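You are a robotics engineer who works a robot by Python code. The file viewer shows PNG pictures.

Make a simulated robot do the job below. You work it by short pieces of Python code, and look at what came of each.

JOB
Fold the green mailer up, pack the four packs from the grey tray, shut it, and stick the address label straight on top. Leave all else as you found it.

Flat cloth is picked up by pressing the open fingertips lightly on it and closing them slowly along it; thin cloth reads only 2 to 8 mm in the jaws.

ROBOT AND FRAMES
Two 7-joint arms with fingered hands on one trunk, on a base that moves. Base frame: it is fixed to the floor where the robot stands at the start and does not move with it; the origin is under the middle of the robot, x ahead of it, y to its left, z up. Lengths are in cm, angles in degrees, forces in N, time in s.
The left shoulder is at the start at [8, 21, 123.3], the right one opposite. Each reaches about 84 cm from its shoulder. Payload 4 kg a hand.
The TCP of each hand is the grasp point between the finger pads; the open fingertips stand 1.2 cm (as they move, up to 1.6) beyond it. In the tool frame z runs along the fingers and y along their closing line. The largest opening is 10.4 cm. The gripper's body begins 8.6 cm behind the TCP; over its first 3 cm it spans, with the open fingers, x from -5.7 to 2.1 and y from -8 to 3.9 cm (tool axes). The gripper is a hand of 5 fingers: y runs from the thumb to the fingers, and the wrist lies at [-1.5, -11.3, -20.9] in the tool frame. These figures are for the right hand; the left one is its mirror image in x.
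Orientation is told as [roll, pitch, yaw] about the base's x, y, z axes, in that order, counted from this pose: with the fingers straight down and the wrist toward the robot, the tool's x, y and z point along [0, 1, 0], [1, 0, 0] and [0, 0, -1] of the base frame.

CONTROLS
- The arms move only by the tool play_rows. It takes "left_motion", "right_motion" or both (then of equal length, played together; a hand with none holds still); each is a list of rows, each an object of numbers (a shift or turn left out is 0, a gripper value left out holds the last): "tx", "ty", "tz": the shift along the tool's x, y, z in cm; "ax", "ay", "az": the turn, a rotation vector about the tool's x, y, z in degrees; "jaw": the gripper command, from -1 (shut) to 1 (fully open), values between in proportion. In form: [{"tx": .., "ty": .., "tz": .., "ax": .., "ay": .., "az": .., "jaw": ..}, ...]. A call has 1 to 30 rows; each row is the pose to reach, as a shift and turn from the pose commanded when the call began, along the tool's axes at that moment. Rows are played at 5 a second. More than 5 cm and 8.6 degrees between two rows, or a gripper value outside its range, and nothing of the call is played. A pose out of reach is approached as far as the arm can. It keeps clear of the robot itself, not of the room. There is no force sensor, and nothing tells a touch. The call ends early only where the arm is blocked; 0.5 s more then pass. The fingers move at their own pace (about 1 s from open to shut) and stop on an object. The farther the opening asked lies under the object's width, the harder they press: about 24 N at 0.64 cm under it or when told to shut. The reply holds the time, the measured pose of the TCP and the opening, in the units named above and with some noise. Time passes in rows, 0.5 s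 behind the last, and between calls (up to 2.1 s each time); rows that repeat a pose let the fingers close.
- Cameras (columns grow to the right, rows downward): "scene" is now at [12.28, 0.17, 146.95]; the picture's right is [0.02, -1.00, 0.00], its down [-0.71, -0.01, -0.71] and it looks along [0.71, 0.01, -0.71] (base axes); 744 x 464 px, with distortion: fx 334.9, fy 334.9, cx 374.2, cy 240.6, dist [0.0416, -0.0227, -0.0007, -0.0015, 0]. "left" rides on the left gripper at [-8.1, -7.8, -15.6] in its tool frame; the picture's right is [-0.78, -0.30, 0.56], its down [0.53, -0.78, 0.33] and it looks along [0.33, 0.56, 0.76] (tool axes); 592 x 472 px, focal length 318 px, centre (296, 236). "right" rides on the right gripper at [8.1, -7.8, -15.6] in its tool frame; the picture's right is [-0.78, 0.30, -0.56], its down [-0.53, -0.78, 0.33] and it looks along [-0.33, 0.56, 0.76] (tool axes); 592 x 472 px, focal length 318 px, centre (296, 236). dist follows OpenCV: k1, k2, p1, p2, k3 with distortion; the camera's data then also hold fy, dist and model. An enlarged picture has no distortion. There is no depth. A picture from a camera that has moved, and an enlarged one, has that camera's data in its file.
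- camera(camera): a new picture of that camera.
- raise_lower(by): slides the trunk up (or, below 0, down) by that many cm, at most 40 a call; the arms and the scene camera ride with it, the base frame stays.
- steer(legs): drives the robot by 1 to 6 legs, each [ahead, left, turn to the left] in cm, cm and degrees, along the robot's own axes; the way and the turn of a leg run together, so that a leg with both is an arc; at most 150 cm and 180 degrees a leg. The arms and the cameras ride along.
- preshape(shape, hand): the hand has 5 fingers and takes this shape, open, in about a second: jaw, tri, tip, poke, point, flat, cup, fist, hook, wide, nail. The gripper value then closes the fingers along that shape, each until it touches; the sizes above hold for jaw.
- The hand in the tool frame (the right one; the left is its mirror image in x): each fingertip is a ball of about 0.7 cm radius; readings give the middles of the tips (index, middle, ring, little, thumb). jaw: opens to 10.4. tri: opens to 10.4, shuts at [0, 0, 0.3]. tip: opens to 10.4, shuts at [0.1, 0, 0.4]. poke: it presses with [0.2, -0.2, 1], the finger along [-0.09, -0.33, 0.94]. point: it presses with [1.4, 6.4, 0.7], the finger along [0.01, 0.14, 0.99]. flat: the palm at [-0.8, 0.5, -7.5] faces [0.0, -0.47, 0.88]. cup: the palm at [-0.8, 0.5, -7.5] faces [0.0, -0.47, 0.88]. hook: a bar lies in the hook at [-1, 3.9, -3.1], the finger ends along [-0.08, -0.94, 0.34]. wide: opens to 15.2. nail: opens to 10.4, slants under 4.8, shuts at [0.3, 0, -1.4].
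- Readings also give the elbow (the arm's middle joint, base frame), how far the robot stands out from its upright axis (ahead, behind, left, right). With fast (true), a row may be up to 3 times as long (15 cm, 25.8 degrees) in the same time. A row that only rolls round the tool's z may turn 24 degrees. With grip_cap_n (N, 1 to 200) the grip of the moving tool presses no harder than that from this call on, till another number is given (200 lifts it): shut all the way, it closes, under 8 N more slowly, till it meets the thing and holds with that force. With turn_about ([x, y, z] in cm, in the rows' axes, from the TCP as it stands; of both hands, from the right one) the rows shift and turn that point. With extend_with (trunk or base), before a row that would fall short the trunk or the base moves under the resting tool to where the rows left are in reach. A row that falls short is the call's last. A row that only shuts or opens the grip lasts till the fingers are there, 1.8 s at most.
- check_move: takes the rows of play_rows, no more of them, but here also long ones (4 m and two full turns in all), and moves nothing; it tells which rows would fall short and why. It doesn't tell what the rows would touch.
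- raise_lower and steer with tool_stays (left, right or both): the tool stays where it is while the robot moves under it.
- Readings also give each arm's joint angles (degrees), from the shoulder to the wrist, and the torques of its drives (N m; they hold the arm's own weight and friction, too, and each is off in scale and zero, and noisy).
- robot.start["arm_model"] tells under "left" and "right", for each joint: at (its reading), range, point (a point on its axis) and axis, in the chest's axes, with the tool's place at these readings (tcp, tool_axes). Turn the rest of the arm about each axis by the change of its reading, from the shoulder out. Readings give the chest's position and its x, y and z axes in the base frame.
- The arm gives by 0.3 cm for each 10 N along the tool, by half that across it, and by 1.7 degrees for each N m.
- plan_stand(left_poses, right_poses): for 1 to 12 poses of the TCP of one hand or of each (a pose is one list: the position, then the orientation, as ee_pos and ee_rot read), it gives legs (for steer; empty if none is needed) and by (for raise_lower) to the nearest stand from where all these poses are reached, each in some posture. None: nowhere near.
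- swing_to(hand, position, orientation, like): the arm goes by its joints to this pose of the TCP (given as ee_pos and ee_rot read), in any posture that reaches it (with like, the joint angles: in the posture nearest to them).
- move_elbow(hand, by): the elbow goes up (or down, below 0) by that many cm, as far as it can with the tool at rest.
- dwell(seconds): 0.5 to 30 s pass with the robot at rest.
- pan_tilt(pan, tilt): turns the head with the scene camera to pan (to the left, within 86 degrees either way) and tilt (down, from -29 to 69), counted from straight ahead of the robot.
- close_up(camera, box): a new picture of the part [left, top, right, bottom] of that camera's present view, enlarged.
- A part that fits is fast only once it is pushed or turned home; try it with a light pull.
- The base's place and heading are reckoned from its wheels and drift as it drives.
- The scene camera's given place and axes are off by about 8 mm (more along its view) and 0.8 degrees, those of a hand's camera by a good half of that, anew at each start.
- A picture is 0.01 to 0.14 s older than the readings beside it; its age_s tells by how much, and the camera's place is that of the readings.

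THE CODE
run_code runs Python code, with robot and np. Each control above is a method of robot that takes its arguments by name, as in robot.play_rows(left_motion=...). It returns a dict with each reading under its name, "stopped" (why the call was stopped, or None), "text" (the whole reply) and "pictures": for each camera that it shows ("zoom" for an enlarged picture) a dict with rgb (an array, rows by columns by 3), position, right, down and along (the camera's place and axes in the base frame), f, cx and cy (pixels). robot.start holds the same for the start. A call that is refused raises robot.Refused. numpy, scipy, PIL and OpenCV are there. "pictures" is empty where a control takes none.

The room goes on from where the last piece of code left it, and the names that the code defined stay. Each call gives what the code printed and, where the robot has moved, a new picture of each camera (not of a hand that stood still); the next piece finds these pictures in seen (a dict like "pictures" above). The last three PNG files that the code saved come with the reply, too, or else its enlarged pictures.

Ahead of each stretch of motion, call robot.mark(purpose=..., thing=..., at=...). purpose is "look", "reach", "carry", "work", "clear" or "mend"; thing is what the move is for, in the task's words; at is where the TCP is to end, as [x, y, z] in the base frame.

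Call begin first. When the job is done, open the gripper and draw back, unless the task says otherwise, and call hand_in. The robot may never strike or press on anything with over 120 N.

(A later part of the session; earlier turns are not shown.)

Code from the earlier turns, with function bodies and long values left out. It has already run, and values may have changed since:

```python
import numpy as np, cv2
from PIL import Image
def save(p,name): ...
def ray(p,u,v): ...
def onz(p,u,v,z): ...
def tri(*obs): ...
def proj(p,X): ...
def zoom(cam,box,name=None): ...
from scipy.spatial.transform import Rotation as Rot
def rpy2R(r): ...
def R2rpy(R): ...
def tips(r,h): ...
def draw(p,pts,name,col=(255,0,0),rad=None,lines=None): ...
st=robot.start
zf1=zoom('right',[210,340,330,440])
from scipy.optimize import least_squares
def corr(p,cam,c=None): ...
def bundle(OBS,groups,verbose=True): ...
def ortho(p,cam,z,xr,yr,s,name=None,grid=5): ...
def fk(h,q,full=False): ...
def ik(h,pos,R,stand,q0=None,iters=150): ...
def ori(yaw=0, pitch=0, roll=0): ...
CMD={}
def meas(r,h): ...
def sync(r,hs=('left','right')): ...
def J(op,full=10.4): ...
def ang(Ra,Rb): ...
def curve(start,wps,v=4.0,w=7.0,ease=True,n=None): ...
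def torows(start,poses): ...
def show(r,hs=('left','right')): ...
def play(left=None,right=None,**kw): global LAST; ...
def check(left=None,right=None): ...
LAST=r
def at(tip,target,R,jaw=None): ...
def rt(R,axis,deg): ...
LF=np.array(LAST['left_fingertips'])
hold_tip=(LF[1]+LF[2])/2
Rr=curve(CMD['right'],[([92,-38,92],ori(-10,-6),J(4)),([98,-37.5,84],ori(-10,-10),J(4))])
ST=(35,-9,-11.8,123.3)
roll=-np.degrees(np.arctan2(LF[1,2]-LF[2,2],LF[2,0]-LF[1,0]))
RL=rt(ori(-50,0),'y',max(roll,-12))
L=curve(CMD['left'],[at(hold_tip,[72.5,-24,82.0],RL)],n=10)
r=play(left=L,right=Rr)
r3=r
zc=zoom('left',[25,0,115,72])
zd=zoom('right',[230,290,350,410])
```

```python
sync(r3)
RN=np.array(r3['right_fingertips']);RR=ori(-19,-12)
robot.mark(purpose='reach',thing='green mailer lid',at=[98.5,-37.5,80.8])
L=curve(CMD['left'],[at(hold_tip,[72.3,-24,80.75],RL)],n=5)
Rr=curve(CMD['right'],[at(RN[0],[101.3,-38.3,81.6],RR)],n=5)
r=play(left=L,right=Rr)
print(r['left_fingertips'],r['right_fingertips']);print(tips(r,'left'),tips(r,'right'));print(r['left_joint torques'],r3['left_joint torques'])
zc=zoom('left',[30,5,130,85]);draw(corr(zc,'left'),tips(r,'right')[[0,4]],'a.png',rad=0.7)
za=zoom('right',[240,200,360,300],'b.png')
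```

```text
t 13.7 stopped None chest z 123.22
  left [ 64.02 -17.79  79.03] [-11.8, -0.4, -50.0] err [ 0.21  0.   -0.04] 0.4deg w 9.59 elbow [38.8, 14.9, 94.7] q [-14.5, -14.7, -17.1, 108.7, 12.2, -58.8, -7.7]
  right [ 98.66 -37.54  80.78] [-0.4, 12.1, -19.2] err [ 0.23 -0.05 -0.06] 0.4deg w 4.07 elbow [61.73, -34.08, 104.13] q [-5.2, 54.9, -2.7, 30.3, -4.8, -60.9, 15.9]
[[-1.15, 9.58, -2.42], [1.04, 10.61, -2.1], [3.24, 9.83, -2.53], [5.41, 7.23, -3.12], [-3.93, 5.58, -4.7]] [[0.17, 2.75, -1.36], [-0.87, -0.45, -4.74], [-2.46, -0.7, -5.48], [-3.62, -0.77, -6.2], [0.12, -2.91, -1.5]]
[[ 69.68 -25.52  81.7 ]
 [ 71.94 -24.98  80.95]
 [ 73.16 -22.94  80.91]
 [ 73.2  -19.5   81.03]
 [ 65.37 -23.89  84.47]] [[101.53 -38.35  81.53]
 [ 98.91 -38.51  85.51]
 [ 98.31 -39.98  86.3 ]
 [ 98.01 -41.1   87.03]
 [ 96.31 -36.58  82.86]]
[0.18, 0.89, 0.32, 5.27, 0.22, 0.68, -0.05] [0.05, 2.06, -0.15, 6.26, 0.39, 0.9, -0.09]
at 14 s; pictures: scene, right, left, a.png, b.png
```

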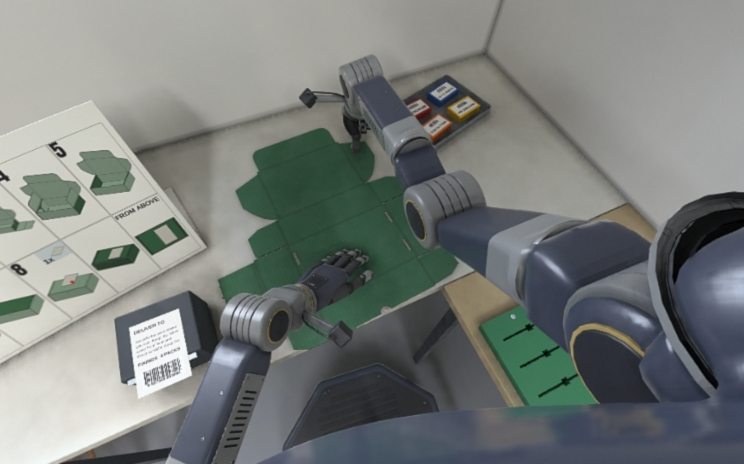

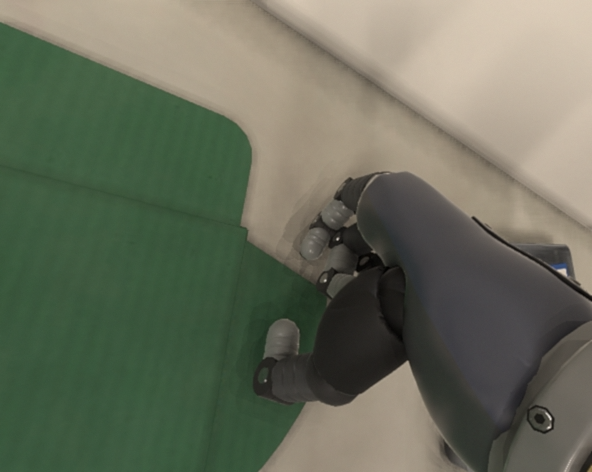

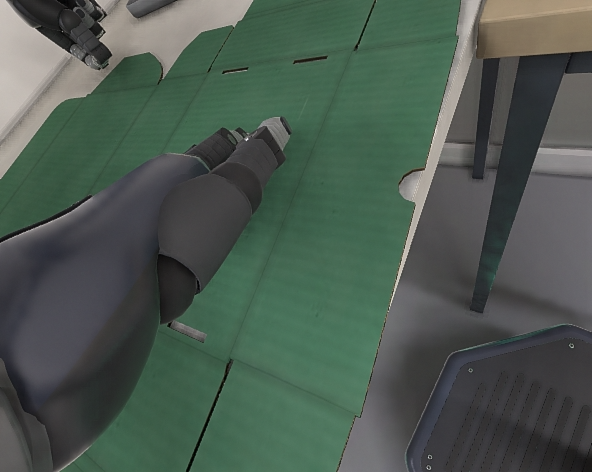

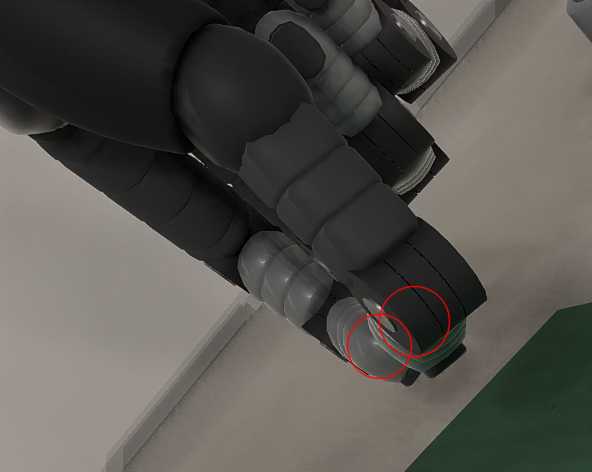

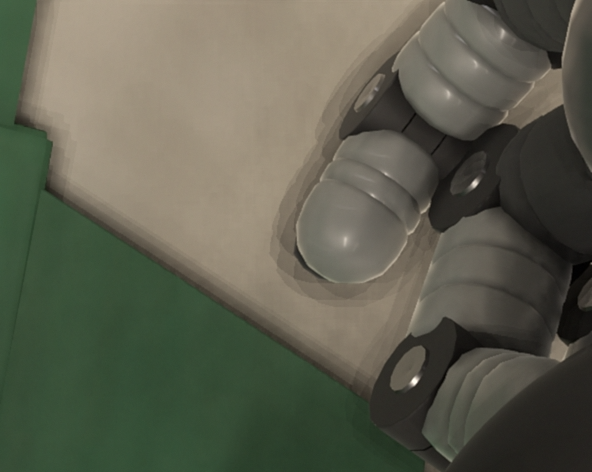

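```python
sync(r); TZ=80.0
robot.mark(purpose='work',thing='green mailer lid',at=[96.6,-36.9,80])
d=np.array([np.cos(np.radians(-19)),np.sin(np.radians(-19)),0])
p0=np.array([101.3,-38.3,80.7])
L=curve(CMD['left'],[(CMD['left'][0]+[0,0,-0.4],CMD['left'][1])],n=2)
Rr=[at(RN[0],p0+[0,0,0.3],RR),at(RN[0],p0,RR),at(RN[0],p0,RR)]+[at(RN[0],p0-d*s,RR) for s in (0.4,0.8,1.2,1.6,2.0)]
t0=r['right_joint torques']
r=play(left=L,right=Rr)
print(r['left_fingertips'],r['right_fingertips']);print(tips(r,'left'),tips(r,'right'));print(r['right_joint torques'],t0)
zc=zoom('left',[30,5,170,110]);draw(corr(zc,'left'),tips(r,'right')[[0,4]],'a.png',rad=0.7)
za=zoom('right',[240,200,360,300],'b.png')
```

```text
t 15.8 stopped None chest z 123.22
  left [ 64.03 -17.85  78.75] [-11.9, -1.1, -50.1] err [ 0.01 -0.06  0.12] 0.7deg w 9.59 elbow [38.36, 15.14, 94.81] q [-14.5, -15.4, -16.8, 108.3, 12.5, -57.2, -8.4]
  right [ 96.47 -36.79  80.26] [0.0, 11.8, -19.1] err [-0.07  0.05  0.32] 0.2deg w 4.06 elbow [59.64, -33.53, 101.71] q [-5.4, 48.5, -2.6, 40.0, -4.7, -64.0, 16.0]
[[-1.15, 9.58, -2.42], [1.07, 10.75, -2.06], [3.41, 9.92, -2.8], [5.3, 7.25, -3.12], [-3.93, 5.58, -4.7]] [[0.12, 2.69, -1.42], [-0.87, -0.45, -4.74], [-2.46, -0.7, -5.48], [-3.62, -0.77, -6.2], [0.15, -2.75, -1.55]]
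[[ 69.66 -25.56  81.54]
 [ 72.03 -25.12  80.75]
 [ 73.37 -22.92  80.98]
 [ 73.13 -19.64  80.85]
 [ 65.34 -23.9   84.27]] [[ 99.27 -37.63  81.1 ]
 [ 96.69 -37.79  84.99]
 [ 96.08 -39.26  85.77]
 [ 95.77 -40.38  86.49]
 [ 94.27 -35.87  82.34]]
[-1.01, 14.16, 0.33, 4.48, 0.05, 0.35, -0.06] [-0.84, 16.12, 0.27, 6.26, -0.14, 0.89, 0.09]
at 16 s; pictures: scene, right, left, a.png, b.png
```

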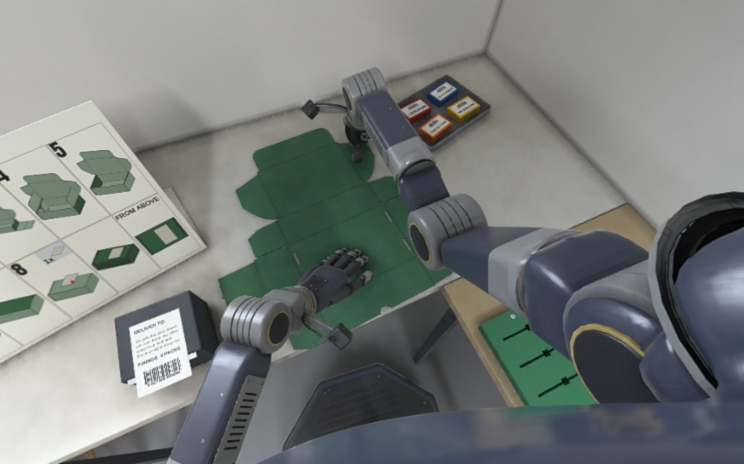

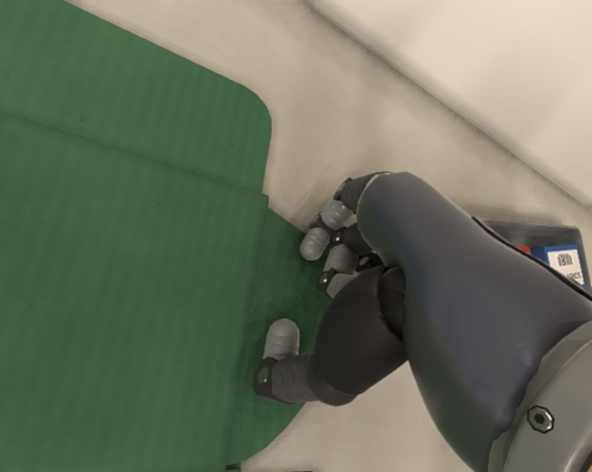

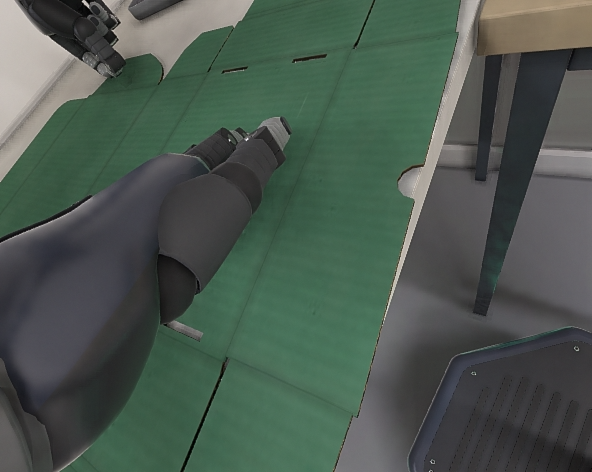

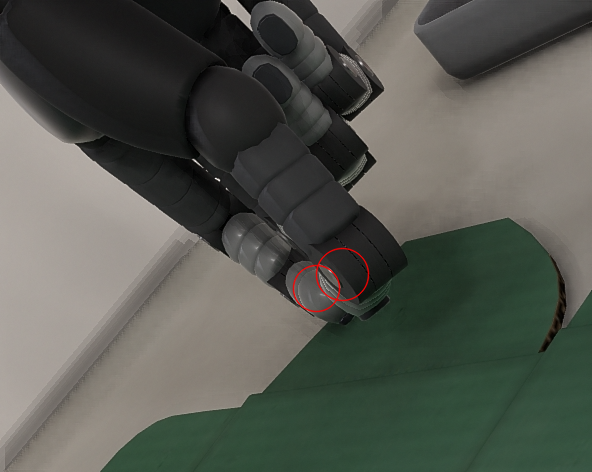

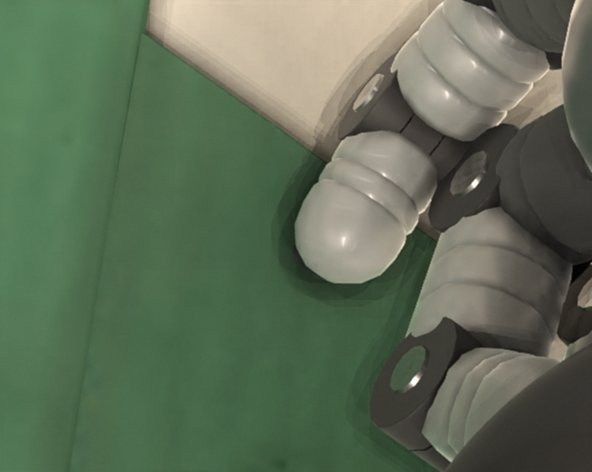

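```python
def raytool(p,cam,u,v,r,h):
    o,d=ray(corr(p,cam),u,v);P_,R_=meas(r,h);return R_.T@(o-P_),R_.T@d
def onx(p,cam,u,v,r,h,x):
    o,d=raytool(p,cam,u,v,r,h);return o+d*(x-o[0])/d[0]
r4=r
print('index ball', [onx(za,'right',351,228,r,'right',x) for x in (0,0.15,0.3)])
print('index DIP pin',[onx(za,'right',370,93,r,'right',x) for x in (0.9,1.1,1.3)])
print('index nail edge',[onx(za,'right',297,255,r,'right',x) for x in (0.5,0.7)],[onx(za,'right',322,278,r,'right',x) for x in (-0.3,0,0.2)])
print('thumb ball',[onx(zd,'right',272,175,r3,'right',x) for x in (-0.1,0.1)],'IP pin',[onx(zd,'right',190,335,r3,'right',x) for x in (0.9,1.1)])
print('open thumb nail',[onx(zf1,'right',119,368,st,'right',x) for x in (0.3,0.5)],[onx(zf1,'right',213,380,st,'right',x) for x in (0.3,0.5)],'pin',onx(zf1,'right',222,197,st,'right',0.95),'ball',onx(zf1,'right',180,288,st,'right',0))
z5=zoom('left',[85,45,145,93],'a.png')
z6=zoom('scene',[335,125,385,170],'b.png')
```

```text
index ball [array([ 0.  ,  2.96, -0.98]), array([ 0.15,  2.76, -1.27]), array([ 0.3 ,  2.56, -1.55])]
index DIP pin [array([ 0.9 ,  4.15, -2.01]), array([ 1.1 ,  3.8 , -2.41]), array([ 1.3 ,  3.46, -2.81])]
index nail edge [array([ 0.5 ,  2.29, -0.77]), array([ 0.7 ,  2.02, -1.18])] [array([-0.3 ,  2.66, -0.08]), array([ 0.  ,  2.28, -0.66]), array([ 0.2 ,  2.02, -1.05])]
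thumb ball [array([-0.1 , -2.43, -1.47]), array([ 0.1 , -2.55, -1.84])] IP pin [array([ 0.9 , -4.83, -2.71]), array([ 1.1, -4.9, -3.1])]
open thumb nail [array([ 0.3 , -6.79,  0.26]), array([ 0.5 , -6.81, -0.17])] [array([ 0.3 , -6.69, -1.72]), array([ 0.5 , -6.71, -2.1 ])] pin [ 0.95 -5.33 -1.96] ball [ 0.   -5.93  0.19]
at 16 s; pictures: a.png, b.png
```

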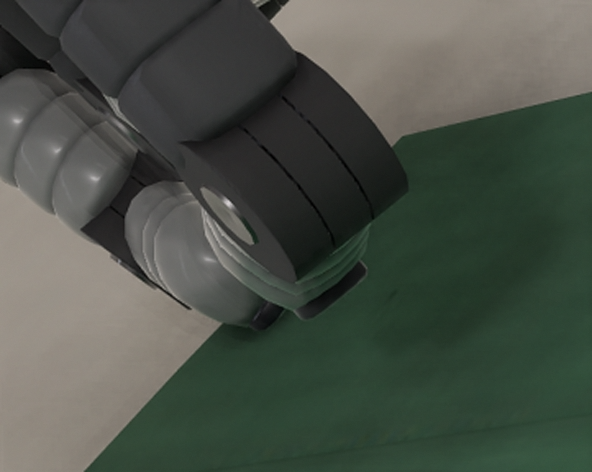

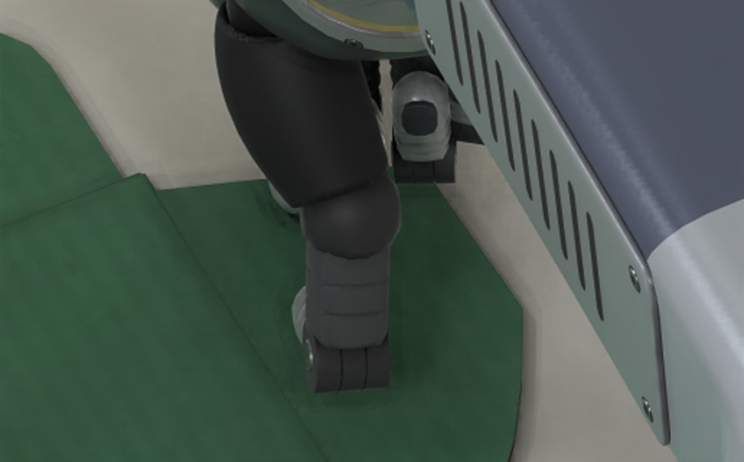

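```python
robot.mark(purpose='mend',thing='green mailer lid',at=[97,-37,79.5])
RR=ori(-19,-4)
p0=np.array([101.3,-38.3,80.3])
Rr=[at(RN[0],p0-d*1.2+[0,0,1.2],ori(-19,-8)),at(RN[0],p0+[0,0,1.0],RR),at(RN[0],p0+[0,0,0.3],RR),at(RN[0],p0,RR),at(RN[0],p0,RR)]+[at(RN[0],p0-d*s,RR) for s in (0.3,0.6,0.9,1.2,1.5)]
r=play(right=Rr)
print(r['right_fingertips']);print(tips(r,'right'));print(r['right_joint torques'],t0)
zc=zoom('left',[70,35,150,100],'a.png')
za=zoom('right',[240,200,360,300],'b.png')
```

```text
t 18.3 stopped None chest z 123.26
  right [ 97.3  -37.07  79.72] [0.5, 3.4, -19.2] err [ 0.16 -0.02  0.58] 0.8deg w 4.57 elbow [57.21, -33.3, 99.97] q [-5.3, 42.6, -3.5, 46.4, -7.1, -56.5, 18.2]
[[0.14, 3.04, -1.29], [-0.87, -0.45, -4.74], [-2.46, -0.7, -5.48], [-3.62, -0.77, -6.2], [0.15, -2.75, -1.55]]
[[100.28 -37.97  80.83]
 [ 96.84 -37.88  84.47]
 [ 96.12 -39.31  85.21]
 [ 95.71 -40.41  85.92]
 [ 94.84 -36.07  81.43]]
[-1.19, 10.12, 0.33, 3.21, 0.2, -0.83, -0.12] [-0.84, 16.12, 0.27, 6.26, -0.14, 0.89, 0.09]
at 18 s; pictures: scene, right, a.png, b.png
```

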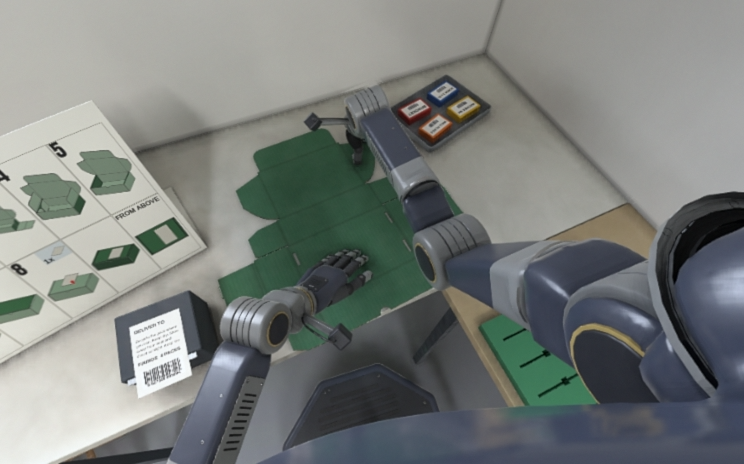

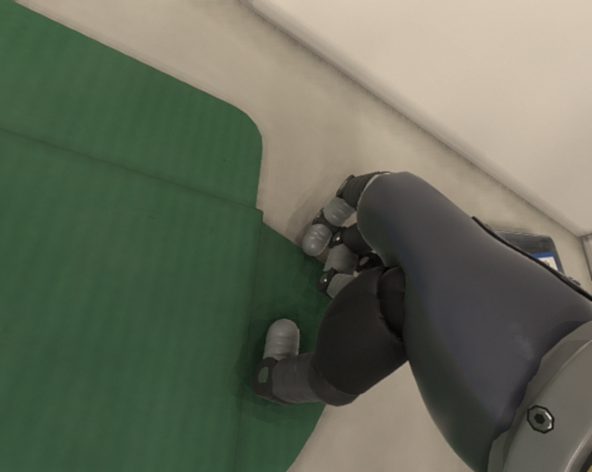

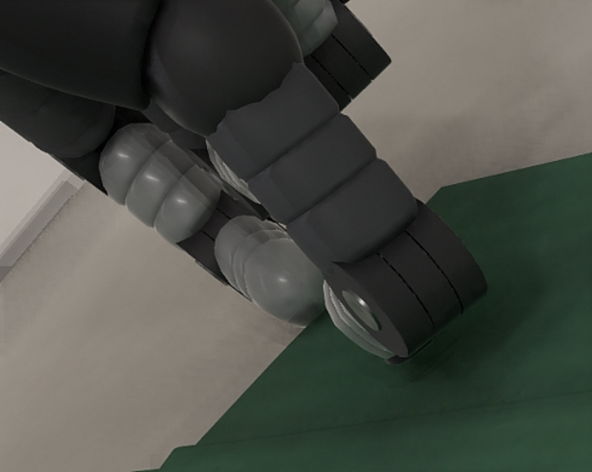

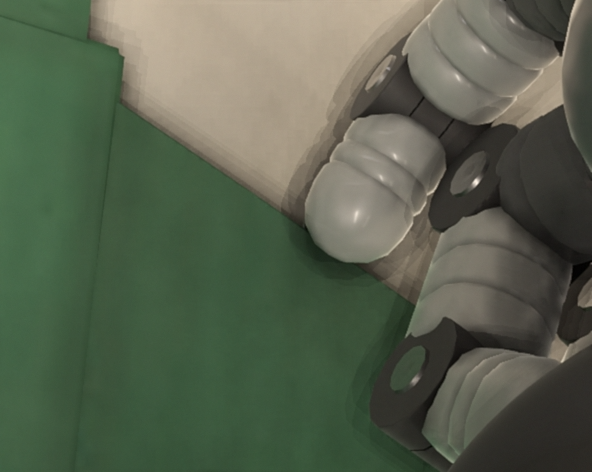

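```python
robot.mark(purpose='work',thing='green mailer lid',at=[96.7,-37,82.5])
p1=p0-d*1.5
Rr=[at(RN[0],p1-d*s+[0,0,h],RR) for s,h in ((0.1,0.3),(0.15,0.6),(0.2,0.9),(0.25,1.3),(0.3,1.9),(0.4,2.6),(0.5,3.4))]
r=play(right=Rr)
print(r['right_fingertips']);print(tips(r,'right'));print(r['right_joint torques'],t0)
zc=zoom('left',[30,5,170,110],'a.png')
za=zoom('right',[240,200,360,300],'b.png')
```

```text
t 20.8 stopped None chest z 123.25
  right [ 96.58 -36.94  82.63] [0.5, 3.9, -19.2] err [-0.09 -0.05  0.09] 0.6deg w 4.07 elbow [56.65, -33.41, 99.8] q [-5.3, 42.1, -3.4, 53.0, -6.6, -63.1, 17.1]
[[0.1, 2.71, -1.41], [-0.87, -0.45, -4.74], [-2.46, -0.7, -5.48], [-3.62, -0.77, -6.2], [0.11, -2.81, -1.48]]
[[ 99.25 -37.78  83.85]
 [ 96.16 -37.76  87.38]
 [ 95.45 -39.2   88.12]
 [ 95.04 -40.29  88.84]
 [ 94.06 -35.96  84.3 ]]
[-0.39, 14.5, 0.51, 5.79, -0.08, 0.96, -0.01] [-0.84, 16.12, 0.27, 6.26, -0.14, 0.89, 0.09]
at 21 s; pictures: scene, right, a.png, b.png
```

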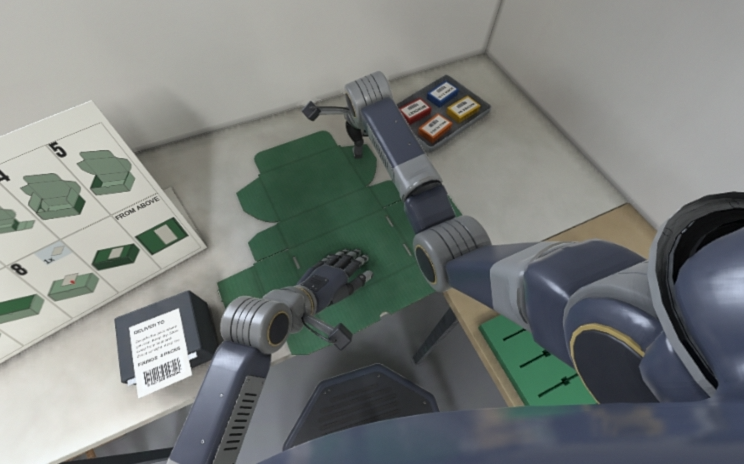

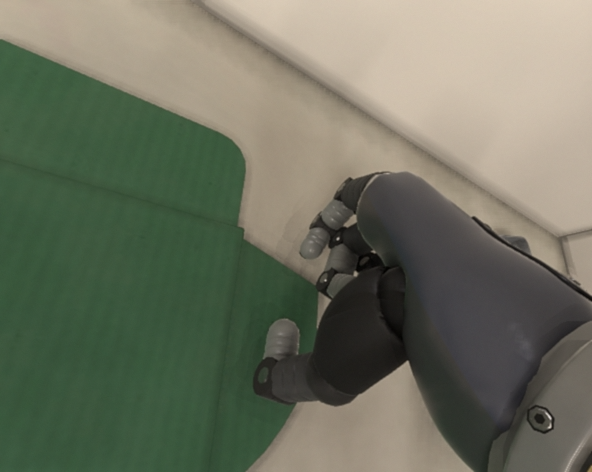

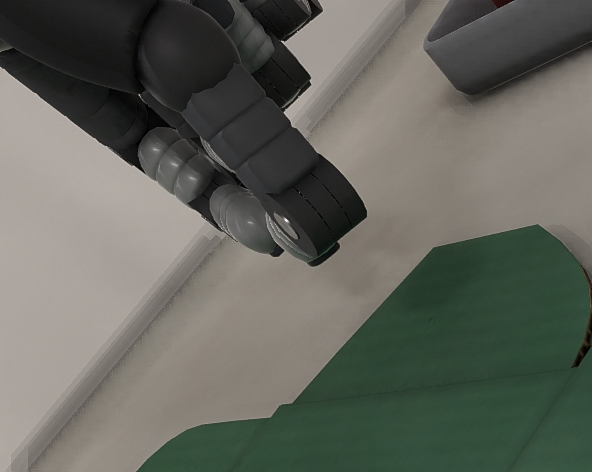

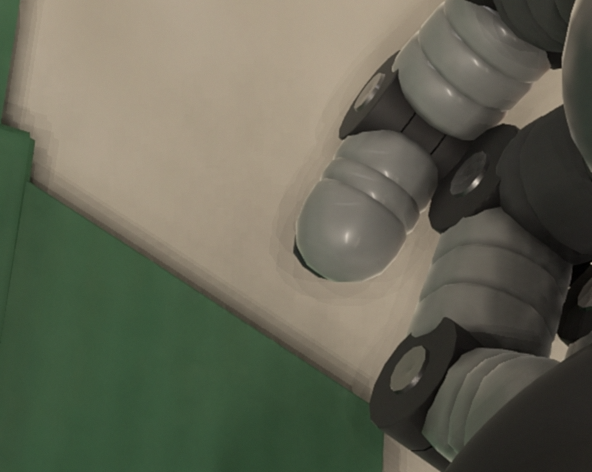

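```python
z1=zoom('scene',[210,115,480,360]);ortho(z1,'scene',80.3,(52,112),(-58,8),16,'a.png')
z2=robot.camera(camera='right')['pictures']['right'];ortho(z2,'right',80.3,(85,112),(-48,-14),28,'b.png',grid=2)
z3=zoom('left',[320,100,470,230],'c.png')
print(tips(r,'left'),r['left_joint torques'])
```

```text
[[ 69.59 -25.4   81.72]
 [ 71.92 -24.84  80.89]
 [ 72.89 -22.86  80.79]
 [ 73.35 -19.4   81.14]
 [ 65.24 -23.71  84.4 ]] [0.28, -0.71, 0.34, 3.57, -0.18, -0.28, 0.1]
at 21 s; pictures: a.png, b.png, c.png
```

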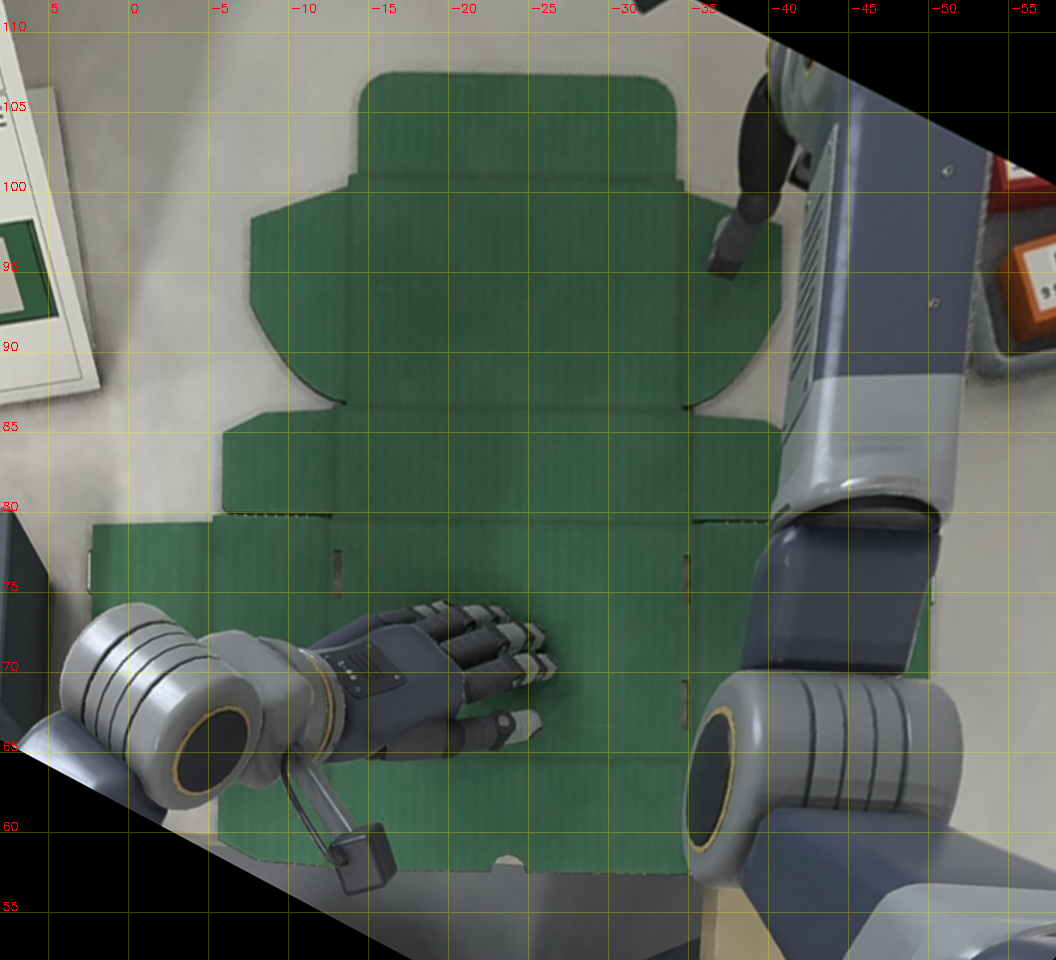

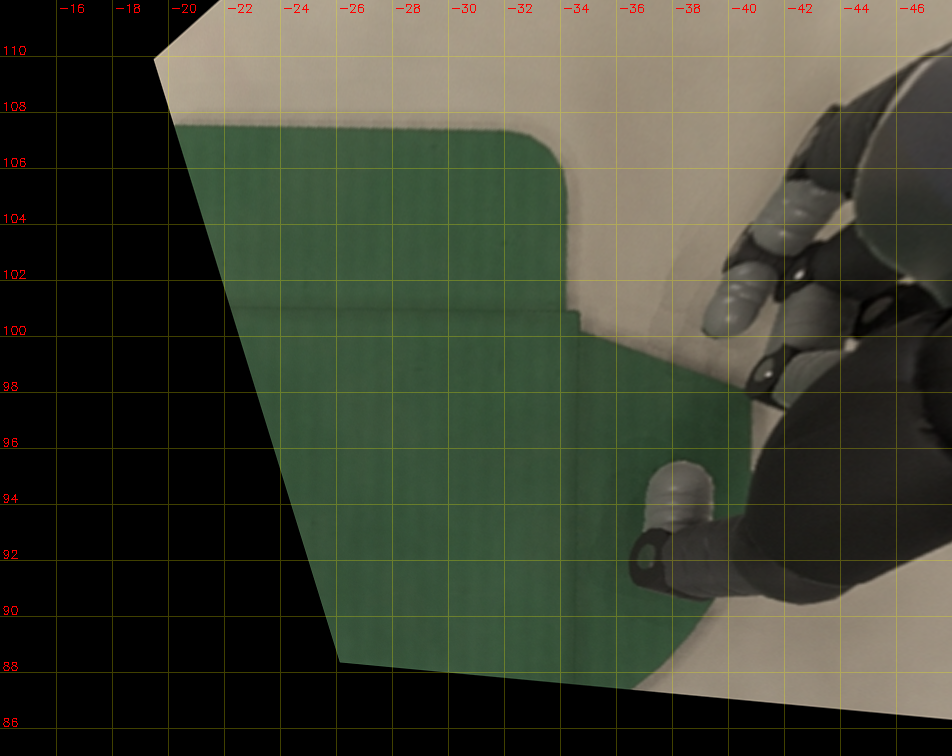

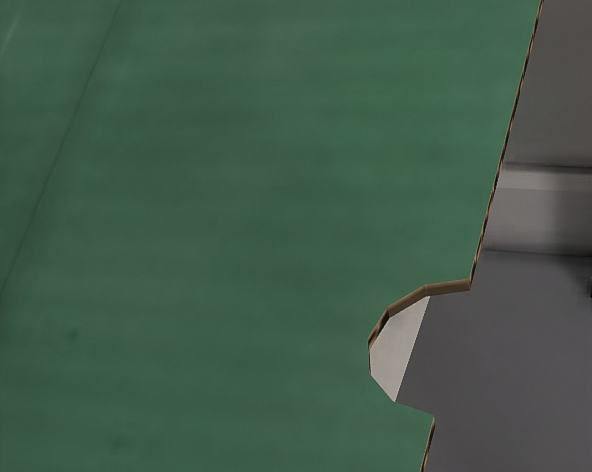

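```python
sync(r,['right'])
RL2=rt(ori(-85,0),'y',-12)
L=curve(CMD['left'],[at(hold_tip,[73,-24,82],rt(ori(-56,0),'y',-12)),at(hold_tip,[76,-24.5,82],rt(ori(-80,0),'y',-12)),at(hold_tip,[76.3,-24.5,80.3],RL2)],w=8,ease=False)
L+=[L[-1]]+[at(hold_tip,[76.3-s,-24.5,80.3],RL2) for s in (0.5,1.2,2,2.7,3.2)]
RT=np.array([0.1,-3.2,-1.45])
RF=ori(28,28)
Rr=curve(CMD['right'],[([88,-39,90],ori(-10,0),J(4.7)),([66,-36,92],ori(15,18),J(4.7)),at(RT,[52.6,-28.8,84.5],RF,J(4.7))])
print(len(L),len(Rr));check(left=L,right=Rr)
q=r['right_joint angles']
for a in Rr[::2]+[Rr[-1],at(RT,[53,-28.5,79],RF)]:
    q,e,el=ik('right',a[0],a[1],ST,q,60);print(a[0],q.round(),round(e,1),el)
```

```text
11 16
every row is in reach
left fingertips at the last pose, as now bent (base frame): [[69.8, -24.1, 81.2], [72.0, -24.9, 80.2], [74.1, -23.9, 80.2], [76.3, -21.4, 80.5], [67.2, -20.4, 84.0]]
right fingertips at the last pose, as now bent (base frame): [[57.2, -26.3, 87.3], [53.9, -29.2, 88.8], [54.1, -31.0, 89.4], [54.2, -32.1, 90.0], [52.9, -28.7, 84.9]]
[ 95.66 -37.32  83.77] [ -5.  40.  -3.  58.  -6. -65.  15.] 0.0 [ 56.23 -33.46  99.15]
[ 91.21 -38.69  88.41] [ -1.  33.  -2.  77.  -2. -75.   5.] 0.0 [ 53.14 -33.93  97.21]
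[ 85.47 -38.94  90.46] [  3.  23.  -2.  95.   5. -79.  -5.] 0.0 [ 48.24 -33.75  95.  ]
[ 78.47 -38.34  91.33] [  9.   9.  -1. 112.  15. -79. -17.] 0.0 [ 41.11 -32.11  93.39]
[ 71.28 -37.23  91.85] [ 13.  -7.   5. 125.  30. -77. -34.] 0.0 [ 33.61 -28.64  93.77]
[ 65.22 -35.74  91.95] [ 13. -22.  17. 131.  50. -74. -52.] 0.0 [ 26.94 -25.18  96.22]
[ 60.29 -32.52  89.63] [ 14. -39.  20. 130.  68. -68. -73.] 0.0 [ 20.56 -21.74 101.1 ]
[ 56.5  -28.26  85.68] [ 21. -49.  15. 123.  79. -68. -96.] 0.0 [ 18.6  -17.86 105.1 ]
[ 55.74 -27.24  84.72] [  24.  -50.   13.  120.   80.  -70. -102.] 0.0 [ 19.05 -16.65 105.54]
[ 56.14 -26.94  79.22] [  23.  -46.   11.  109.   81.  -66. -109.] 0.0 [ 20.02 -17.59 103.86]
at 21 s; pictures: scene
```

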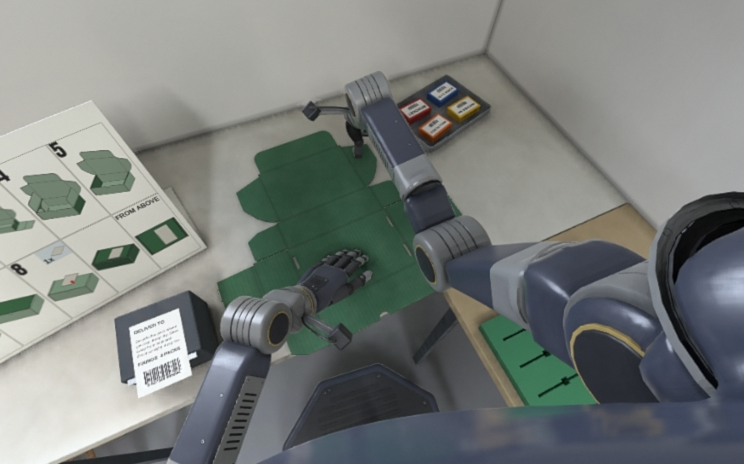

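```python
robot.mark(purpose='reach',thing='green mailer front wall',at=list(Rr[-1][0]))
r=play(left=L,right=Rr)
print(r['right_fingertips']);print(tips(r,'right'),tips(r,'left'),r['left_joint torques'])
z1=zoom('scene',[210,115,480,380]);ortho(z1,'scene',80.3,(48,108),(-58,8),16,'a.png');
```

```text
t 24.5 stopped None chest z 123.14
  left [ 69.85 -14.64  78.86] [-12.1, -1.4, -84.7] err [ 0.14 -0.09  0.24] 1.4deg w 9.59 elbow [47.62, 9.96, 93.19] q [-8.0, 5.0, -4.6, 92.0, 39.0, -86.1, -55.3]
  right [ 55.64 -27.2   84.87] [0.0, -27.5, 27.9] err [-0.1   0.04  0.15] 0.5deg w 4.69 elbow [16.84, -19.5, 106.14] q [15.4, -51.8, 14.8, 121.3, 82.8, -63.1, -99.5]
[[0.1, 3.03, -1.43], [-0.87, -0.45, -4.74], [-2.46, -0.7, -5.48], [-3.62, -0.77, -6.2], [0.07, -3.26, -1.4]]
[[ 57.38 -26.16  87.54]
 [ 53.76 -29.18  88.87]
 [ 54.01 -30.85  89.41]
 [ 54.2  -32.06  90.01]
 [ 52.48 -28.79  84.61]] [[ 70.11 -24.17  81.7 ]
 [ 72.26 -25.02  80.77]
 [ 74.26 -23.95  80.74]
 [ 76.41 -21.31  81.06]
 [ 67.51 -20.33  84.41]] [-0.78, 2.34, -0.49, 3.26, -0.04, -0.87, -0.08]
at 24 s; pictures: scene, right, left, a.png
```

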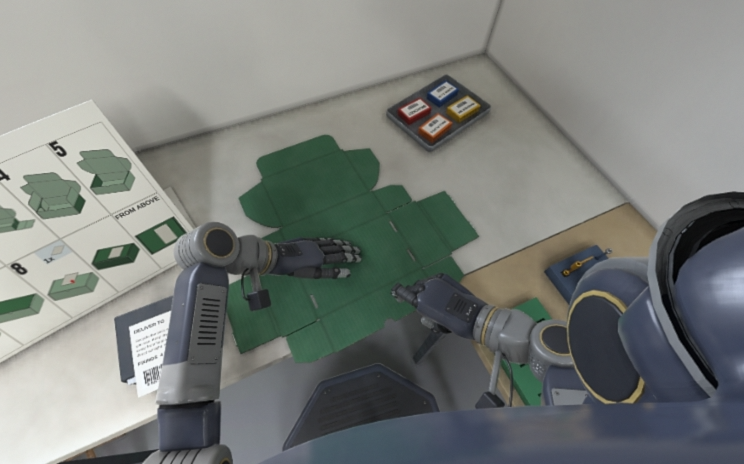

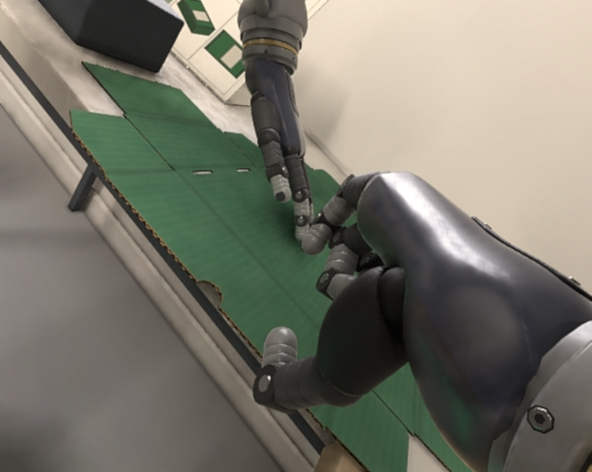

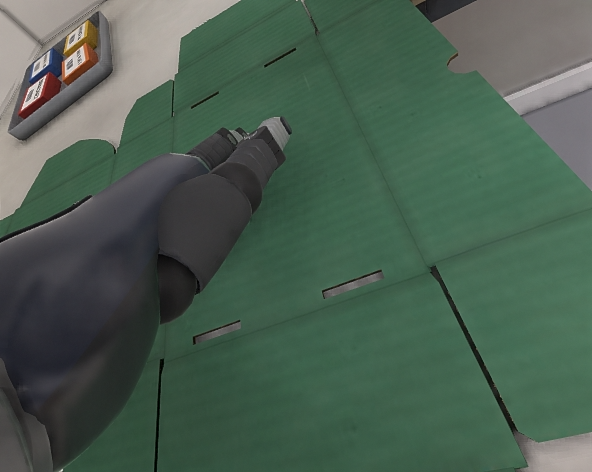

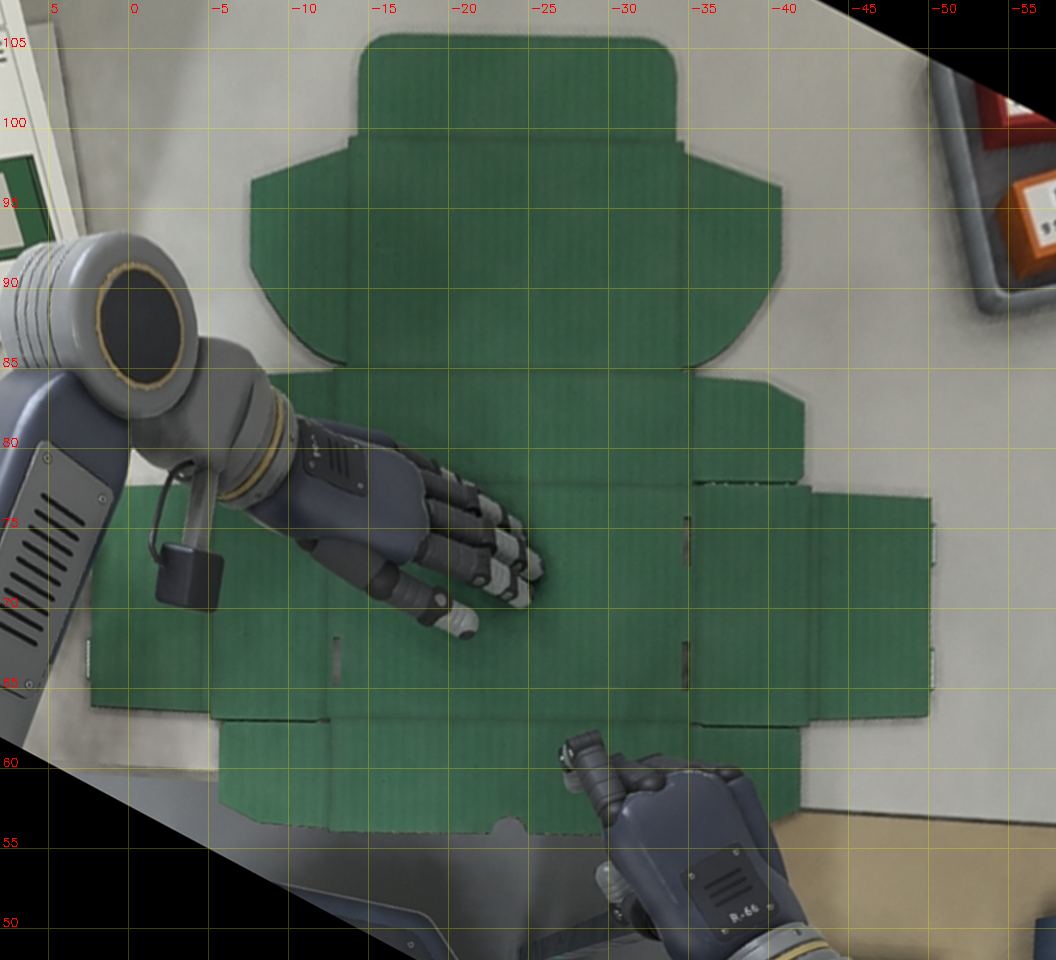

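```python
BOX=np.array([70.35,-23.85,-0.8])
def bw(X,Y,Z=0,B=None):
    B=BOX if B is None else B;c,s=np.cos(np.radians(B[2])),np.sin(np.radians(B[2]))
    return np.array([B[0]+c*X-s*Y,B[1]+s*X+c*Y,80.0+Z])
def wb(p,B=None):
    B=BOX if B is None else B;c,s=np.cos(np.radians(B[2])),np.sin(np.radians(B[2]));d=np.array(p)-[B[0],B[1],80]
    return np.array([c*d[0]+s*d[1],-s*d[0]+c*d[1],d[2]])
def frontarc(th,rho,Y,off=1.1):
    t=np.radians(th);return bw(-7.35-rho*np.cos(t)-off*np.sin(t),Y,0.3+rho*np.sin(t)-off*np.cos(t))
RT=np.array(r['right_fingertips'][4])
Y=-3.6
robot.mark(purpose='work',thing='green mailer front wall',at=list(at(RT,frontarc(125,5.8,Y),RF)[0]))
Rr=curve(CMD['right'],[at(RT,[53.6,-28.4,81],RF),at(RT,[54.4,-28,78.95],RF),at(RT,frontarc(0,6.25,Y)+[0,0,-0.25],RF)],v=1.6,ease=False)
Rr+=[at(RT,frontarc(th,np.interp(th,[0,30],[6.25,5.8]),Y),RF) for th in (4,10,20,32,45,58,71,84,97,109,119,125,125)]
Rr+=[at(RT,frontarc(th,5.8,Y),RF) for th in (115,100,85,72)]
print(len(Rr));r=play(right=Rr)
print(tips(r,'right'))
```

```text
23
t 29.5 stopped None chest z 123.15
  right [ 63.35 -25.76  85.77] [-0.2, -27.6, 28.0] err [ 0.08 -0.05 -0.  ] 0.4deg w 4.69 elbow [20.17, -21.63, 101.13] q [14.8, -39.2, 2.8, 121.3, 66.7, -56.8, -82.8]
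[[ 65.09 -24.72  88.44]
 [ 61.46 -27.73  89.76]
 [ 61.7  -29.4   90.31]
 [ 61.9  -30.61  90.92]
 [ 60.28 -27.31  85.67]]
at 30 s; pictures: scene, right, left
```

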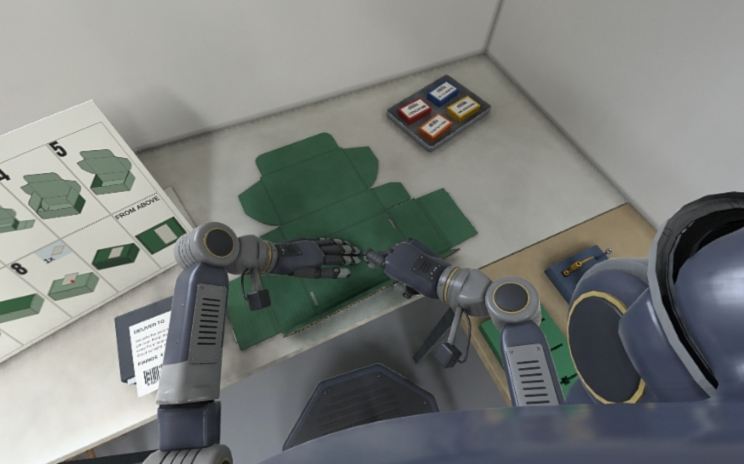

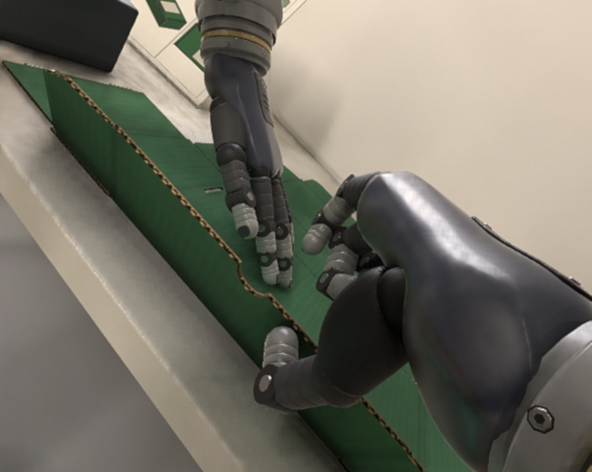

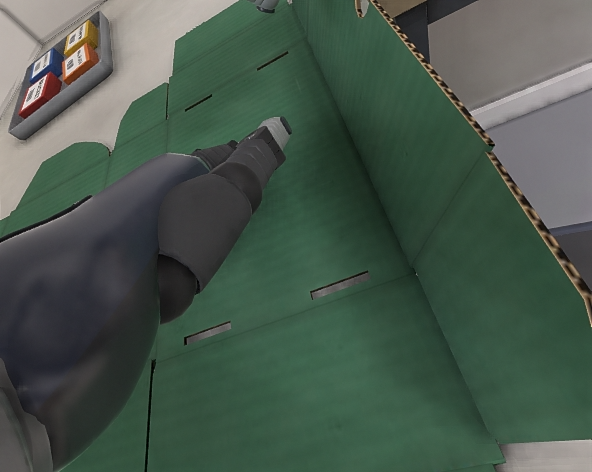

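```python
def Hm(axis,deg,p):
    T=np.eye(4);R=Rot.from_rotvec(np.array(axis,float)*np.radians(deg)).as_matrix();T[:3,:3]=R;T[:3,3]=np.array(p)-R@np.array(p);return T
ANG=dict(f=0,b=0,lid=0,tuck=0,efL=0,efR=0,ebL=0,ebR=0,oL=0,oR=0,sL=0,sR=0,iL=0,iR=0,wL=0,wR=0,tilt=0)
HZ=0.15
def model(A=None,B=None,zs=0.3):
    A={**ANG,**(A or {})};B=BOX if B is None else B
    W=np.eye(4);W[:3,:3]=Rot.from_euler('z',B[2],degrees=True).as_matrix();W[:3,3]=[B[0],B[1],80]
    W=W@Hm([0,1,0],A['tilt'],[7.35,0,0])
    Pn={}
    def add(n,T,pts): Pn[n]=(np.c_[np.array(pts,float),np.full(len(pts),zs),np.ones(len(pts))]@T.T)[:,:3]
    add('base',W,[(-7.35,11.55),(7.35,11.55),(7.35,-11.55),(-7.35,-11.55)])
    F=W@Hm([0,1,0],A['f'],[-7.35,0,HZ]);add('f',F,[(-7.35,11.25),(-14.45,11.25),(-14.45,1.1),(-13.45,0),(-14.45,-1.1),(-14.45,-11.25),(-7.35,-11.25)])
    Bk=W@Hm([0,-1,0],A['b'],[7.35,0,HZ]);add('b',Bk,[(7.35,11.25),(14.45,11.25),(14.45,-11.25),(7.35,-11.25)])
    Ld=Bk@Hm([0,-1,0],A['lid'],[14.45,0,HZ]);add('lid',Ld,[(14.45,10.45),(28.85,10.45),(28.85,-10.45),(14.45,-10.45)])
    Tk=Ld@Hm([0,-1,0],A['tuck'],[28.85,0,HZ]);add('tuck',Tk,[(28.85,9.9),(33.3,9.9),(34.7,9.3),(35.3,7.9),(35.3,-7.9),(34.7,-9.3),(33.3,-9.9),(28.85,-9.9)])
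    for n,s in (('L',1),('R',-1)):
        add('ef'+n,F@Hm([s,0,0],A['ef'+n],[0,s*11.25,HZ]),[(-7.65,s*11.25),(-7.65,s*18.15),(-12.7,s*18.15),(-13.95,s*15.6),(-14.15,s*11.25)])
        add('eb'+n,Bk@Hm([s,0,0],A['eb'+n],[0,s*11.25,HZ]),[(7.65,s*11.25),(7.65,s*18.15),(12.7,s*18.15),(13.95,s*15.6),(14.15,s*11.25)])
        add('w'+n,Ld@Hm([s,0,0],A['w'+n],[0,s*10.45,HZ]),[(14.7,s*10.45),(15.2,s*12.2),(16.8,s*14.1),(20.7,s*16.5),(26.05,s*16.5),(28.1,s*10.45)])
        O=W@Hm([s,0,0],A['o'+n],[0,s*11.55,HZ]);add('o'+n,O,[(-7.45,s*11.55),(-7.45,s*18.65),(7.45,s*18.65),(7.45,s*11.55)])
        Sp=O@Hm([s,0,0],A['s'+n],[0,s*18.65,HZ]);I=Sp@Hm([s,0,0],A['i'+n],[0,s*19.35,HZ])
        add('i'+n,I,[(-7.1,s*19.35),(-6.8,s*26.1),(-5.3,s*26.1),(-5.1,s*26.5),(-2.7,s*26.5),(-2.5,s*26.1),(2.5,s*26.1),(2.7,s*26.5),(5.1,s*26.5),(5.3,s*26.1),(6.8,s*26.1),(7.1,s*19.35)])
        for j,x in enumerate((-3.9,3.9)): add('slot%s%d'%(n,j),W,[(x-1.5,s*10.65),(x-1.5,s*11.1),(x+1.5,s*11.1),(x+1.5,s*10.65)])
    return Pn
def overlay(p,cam,name,A=None,B=None,only=None,scale=1.5):
    q=corr(p,cam);im=cv2.resize(np.asarray(p['rgb']).astype(np.uint8),None,fx=scale,fy=scale,interpolation=cv2.INTER_CUBIC)
    for n,Pp in model(A,B).items():
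        if only and not any(n.startswith(o) for o in only): continue
        for a,b in zip(Pp,np.roll(Pp,-1,0)):
            X=np.linspace(a,b,8);X=X[(X-q['position'])@q['along']>3]
            if len(X)<2: continue
            uv=(proj(q,X)+0.5)*scale-0.5
            if np.abs(uv).max()<5000: cv2.polylines(im,[np.round(uv*16).astype(np.int32)],False,(255,80,255),1,cv2.LINE_AA,4)
    Image.fromarray(im).save(name)
def fit(obs,free,pose=True,commit=True):
    """obs: (pic,cam,u,v,panel,index)"""
    x0=np.r_[BOX,[ANG[k] for k in free]];qs=[corr(o[0],o[1]) for o in obs]
    def res(x):
        M=model(dict(zip(free,x[3:])),x[:3] if pose else BOX)
        return np.concatenate([(proj(q,M[o[4]][o[5]])[0]-o[2:4])*np.linalg.norm(M[o[4]][o[5]]-q['position'])/q['f'] for q,o in zip(qs,obs)]+[(x-x0)*1e-4])
    s=least_squares(res,x0);print('BOX',s.x[:3],dict(zip(free,s.x[3:].round(1))),'res cm',np.linalg.norm(s.fun[:2*len(obs)].reshape(-1,2),axis=1))
    if commit:
        if pose: BOX[:]=s.x[:3]
        ANG.update(dict(zip(free,s.x[3:])))
pl=robot.camera(camera='left')['pictures']['left'];pr=robot.camera(camera='right')['pictures']['right']
ANG['f']=80
fit([(pl,'left',415,274,'base',0),(pl,'left',153,360,'base',1),(pl,'left',489,148,'f',1),(pl,'left',168,82,'base',2),(pl,'left',109,152,'b',2),(pr,'right',240,262,'f',2),(pr,'right',270,296,'f',4)],['f'])
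overlay(pl,'left','a.png');overlay(pr,'right','b.png');z1=zoom('scene',[210,115,480,380]);overlay(z1,'scene','c.png')
```

```text
BOX [ 70.78 -24.46  -1.99] {'f': np.float64(65.0)} res cm [0.23 0.38 0.12 3.08 1.35 0.09 0.06]
at 30 s; pictures: a.png, b.png, c.png
```

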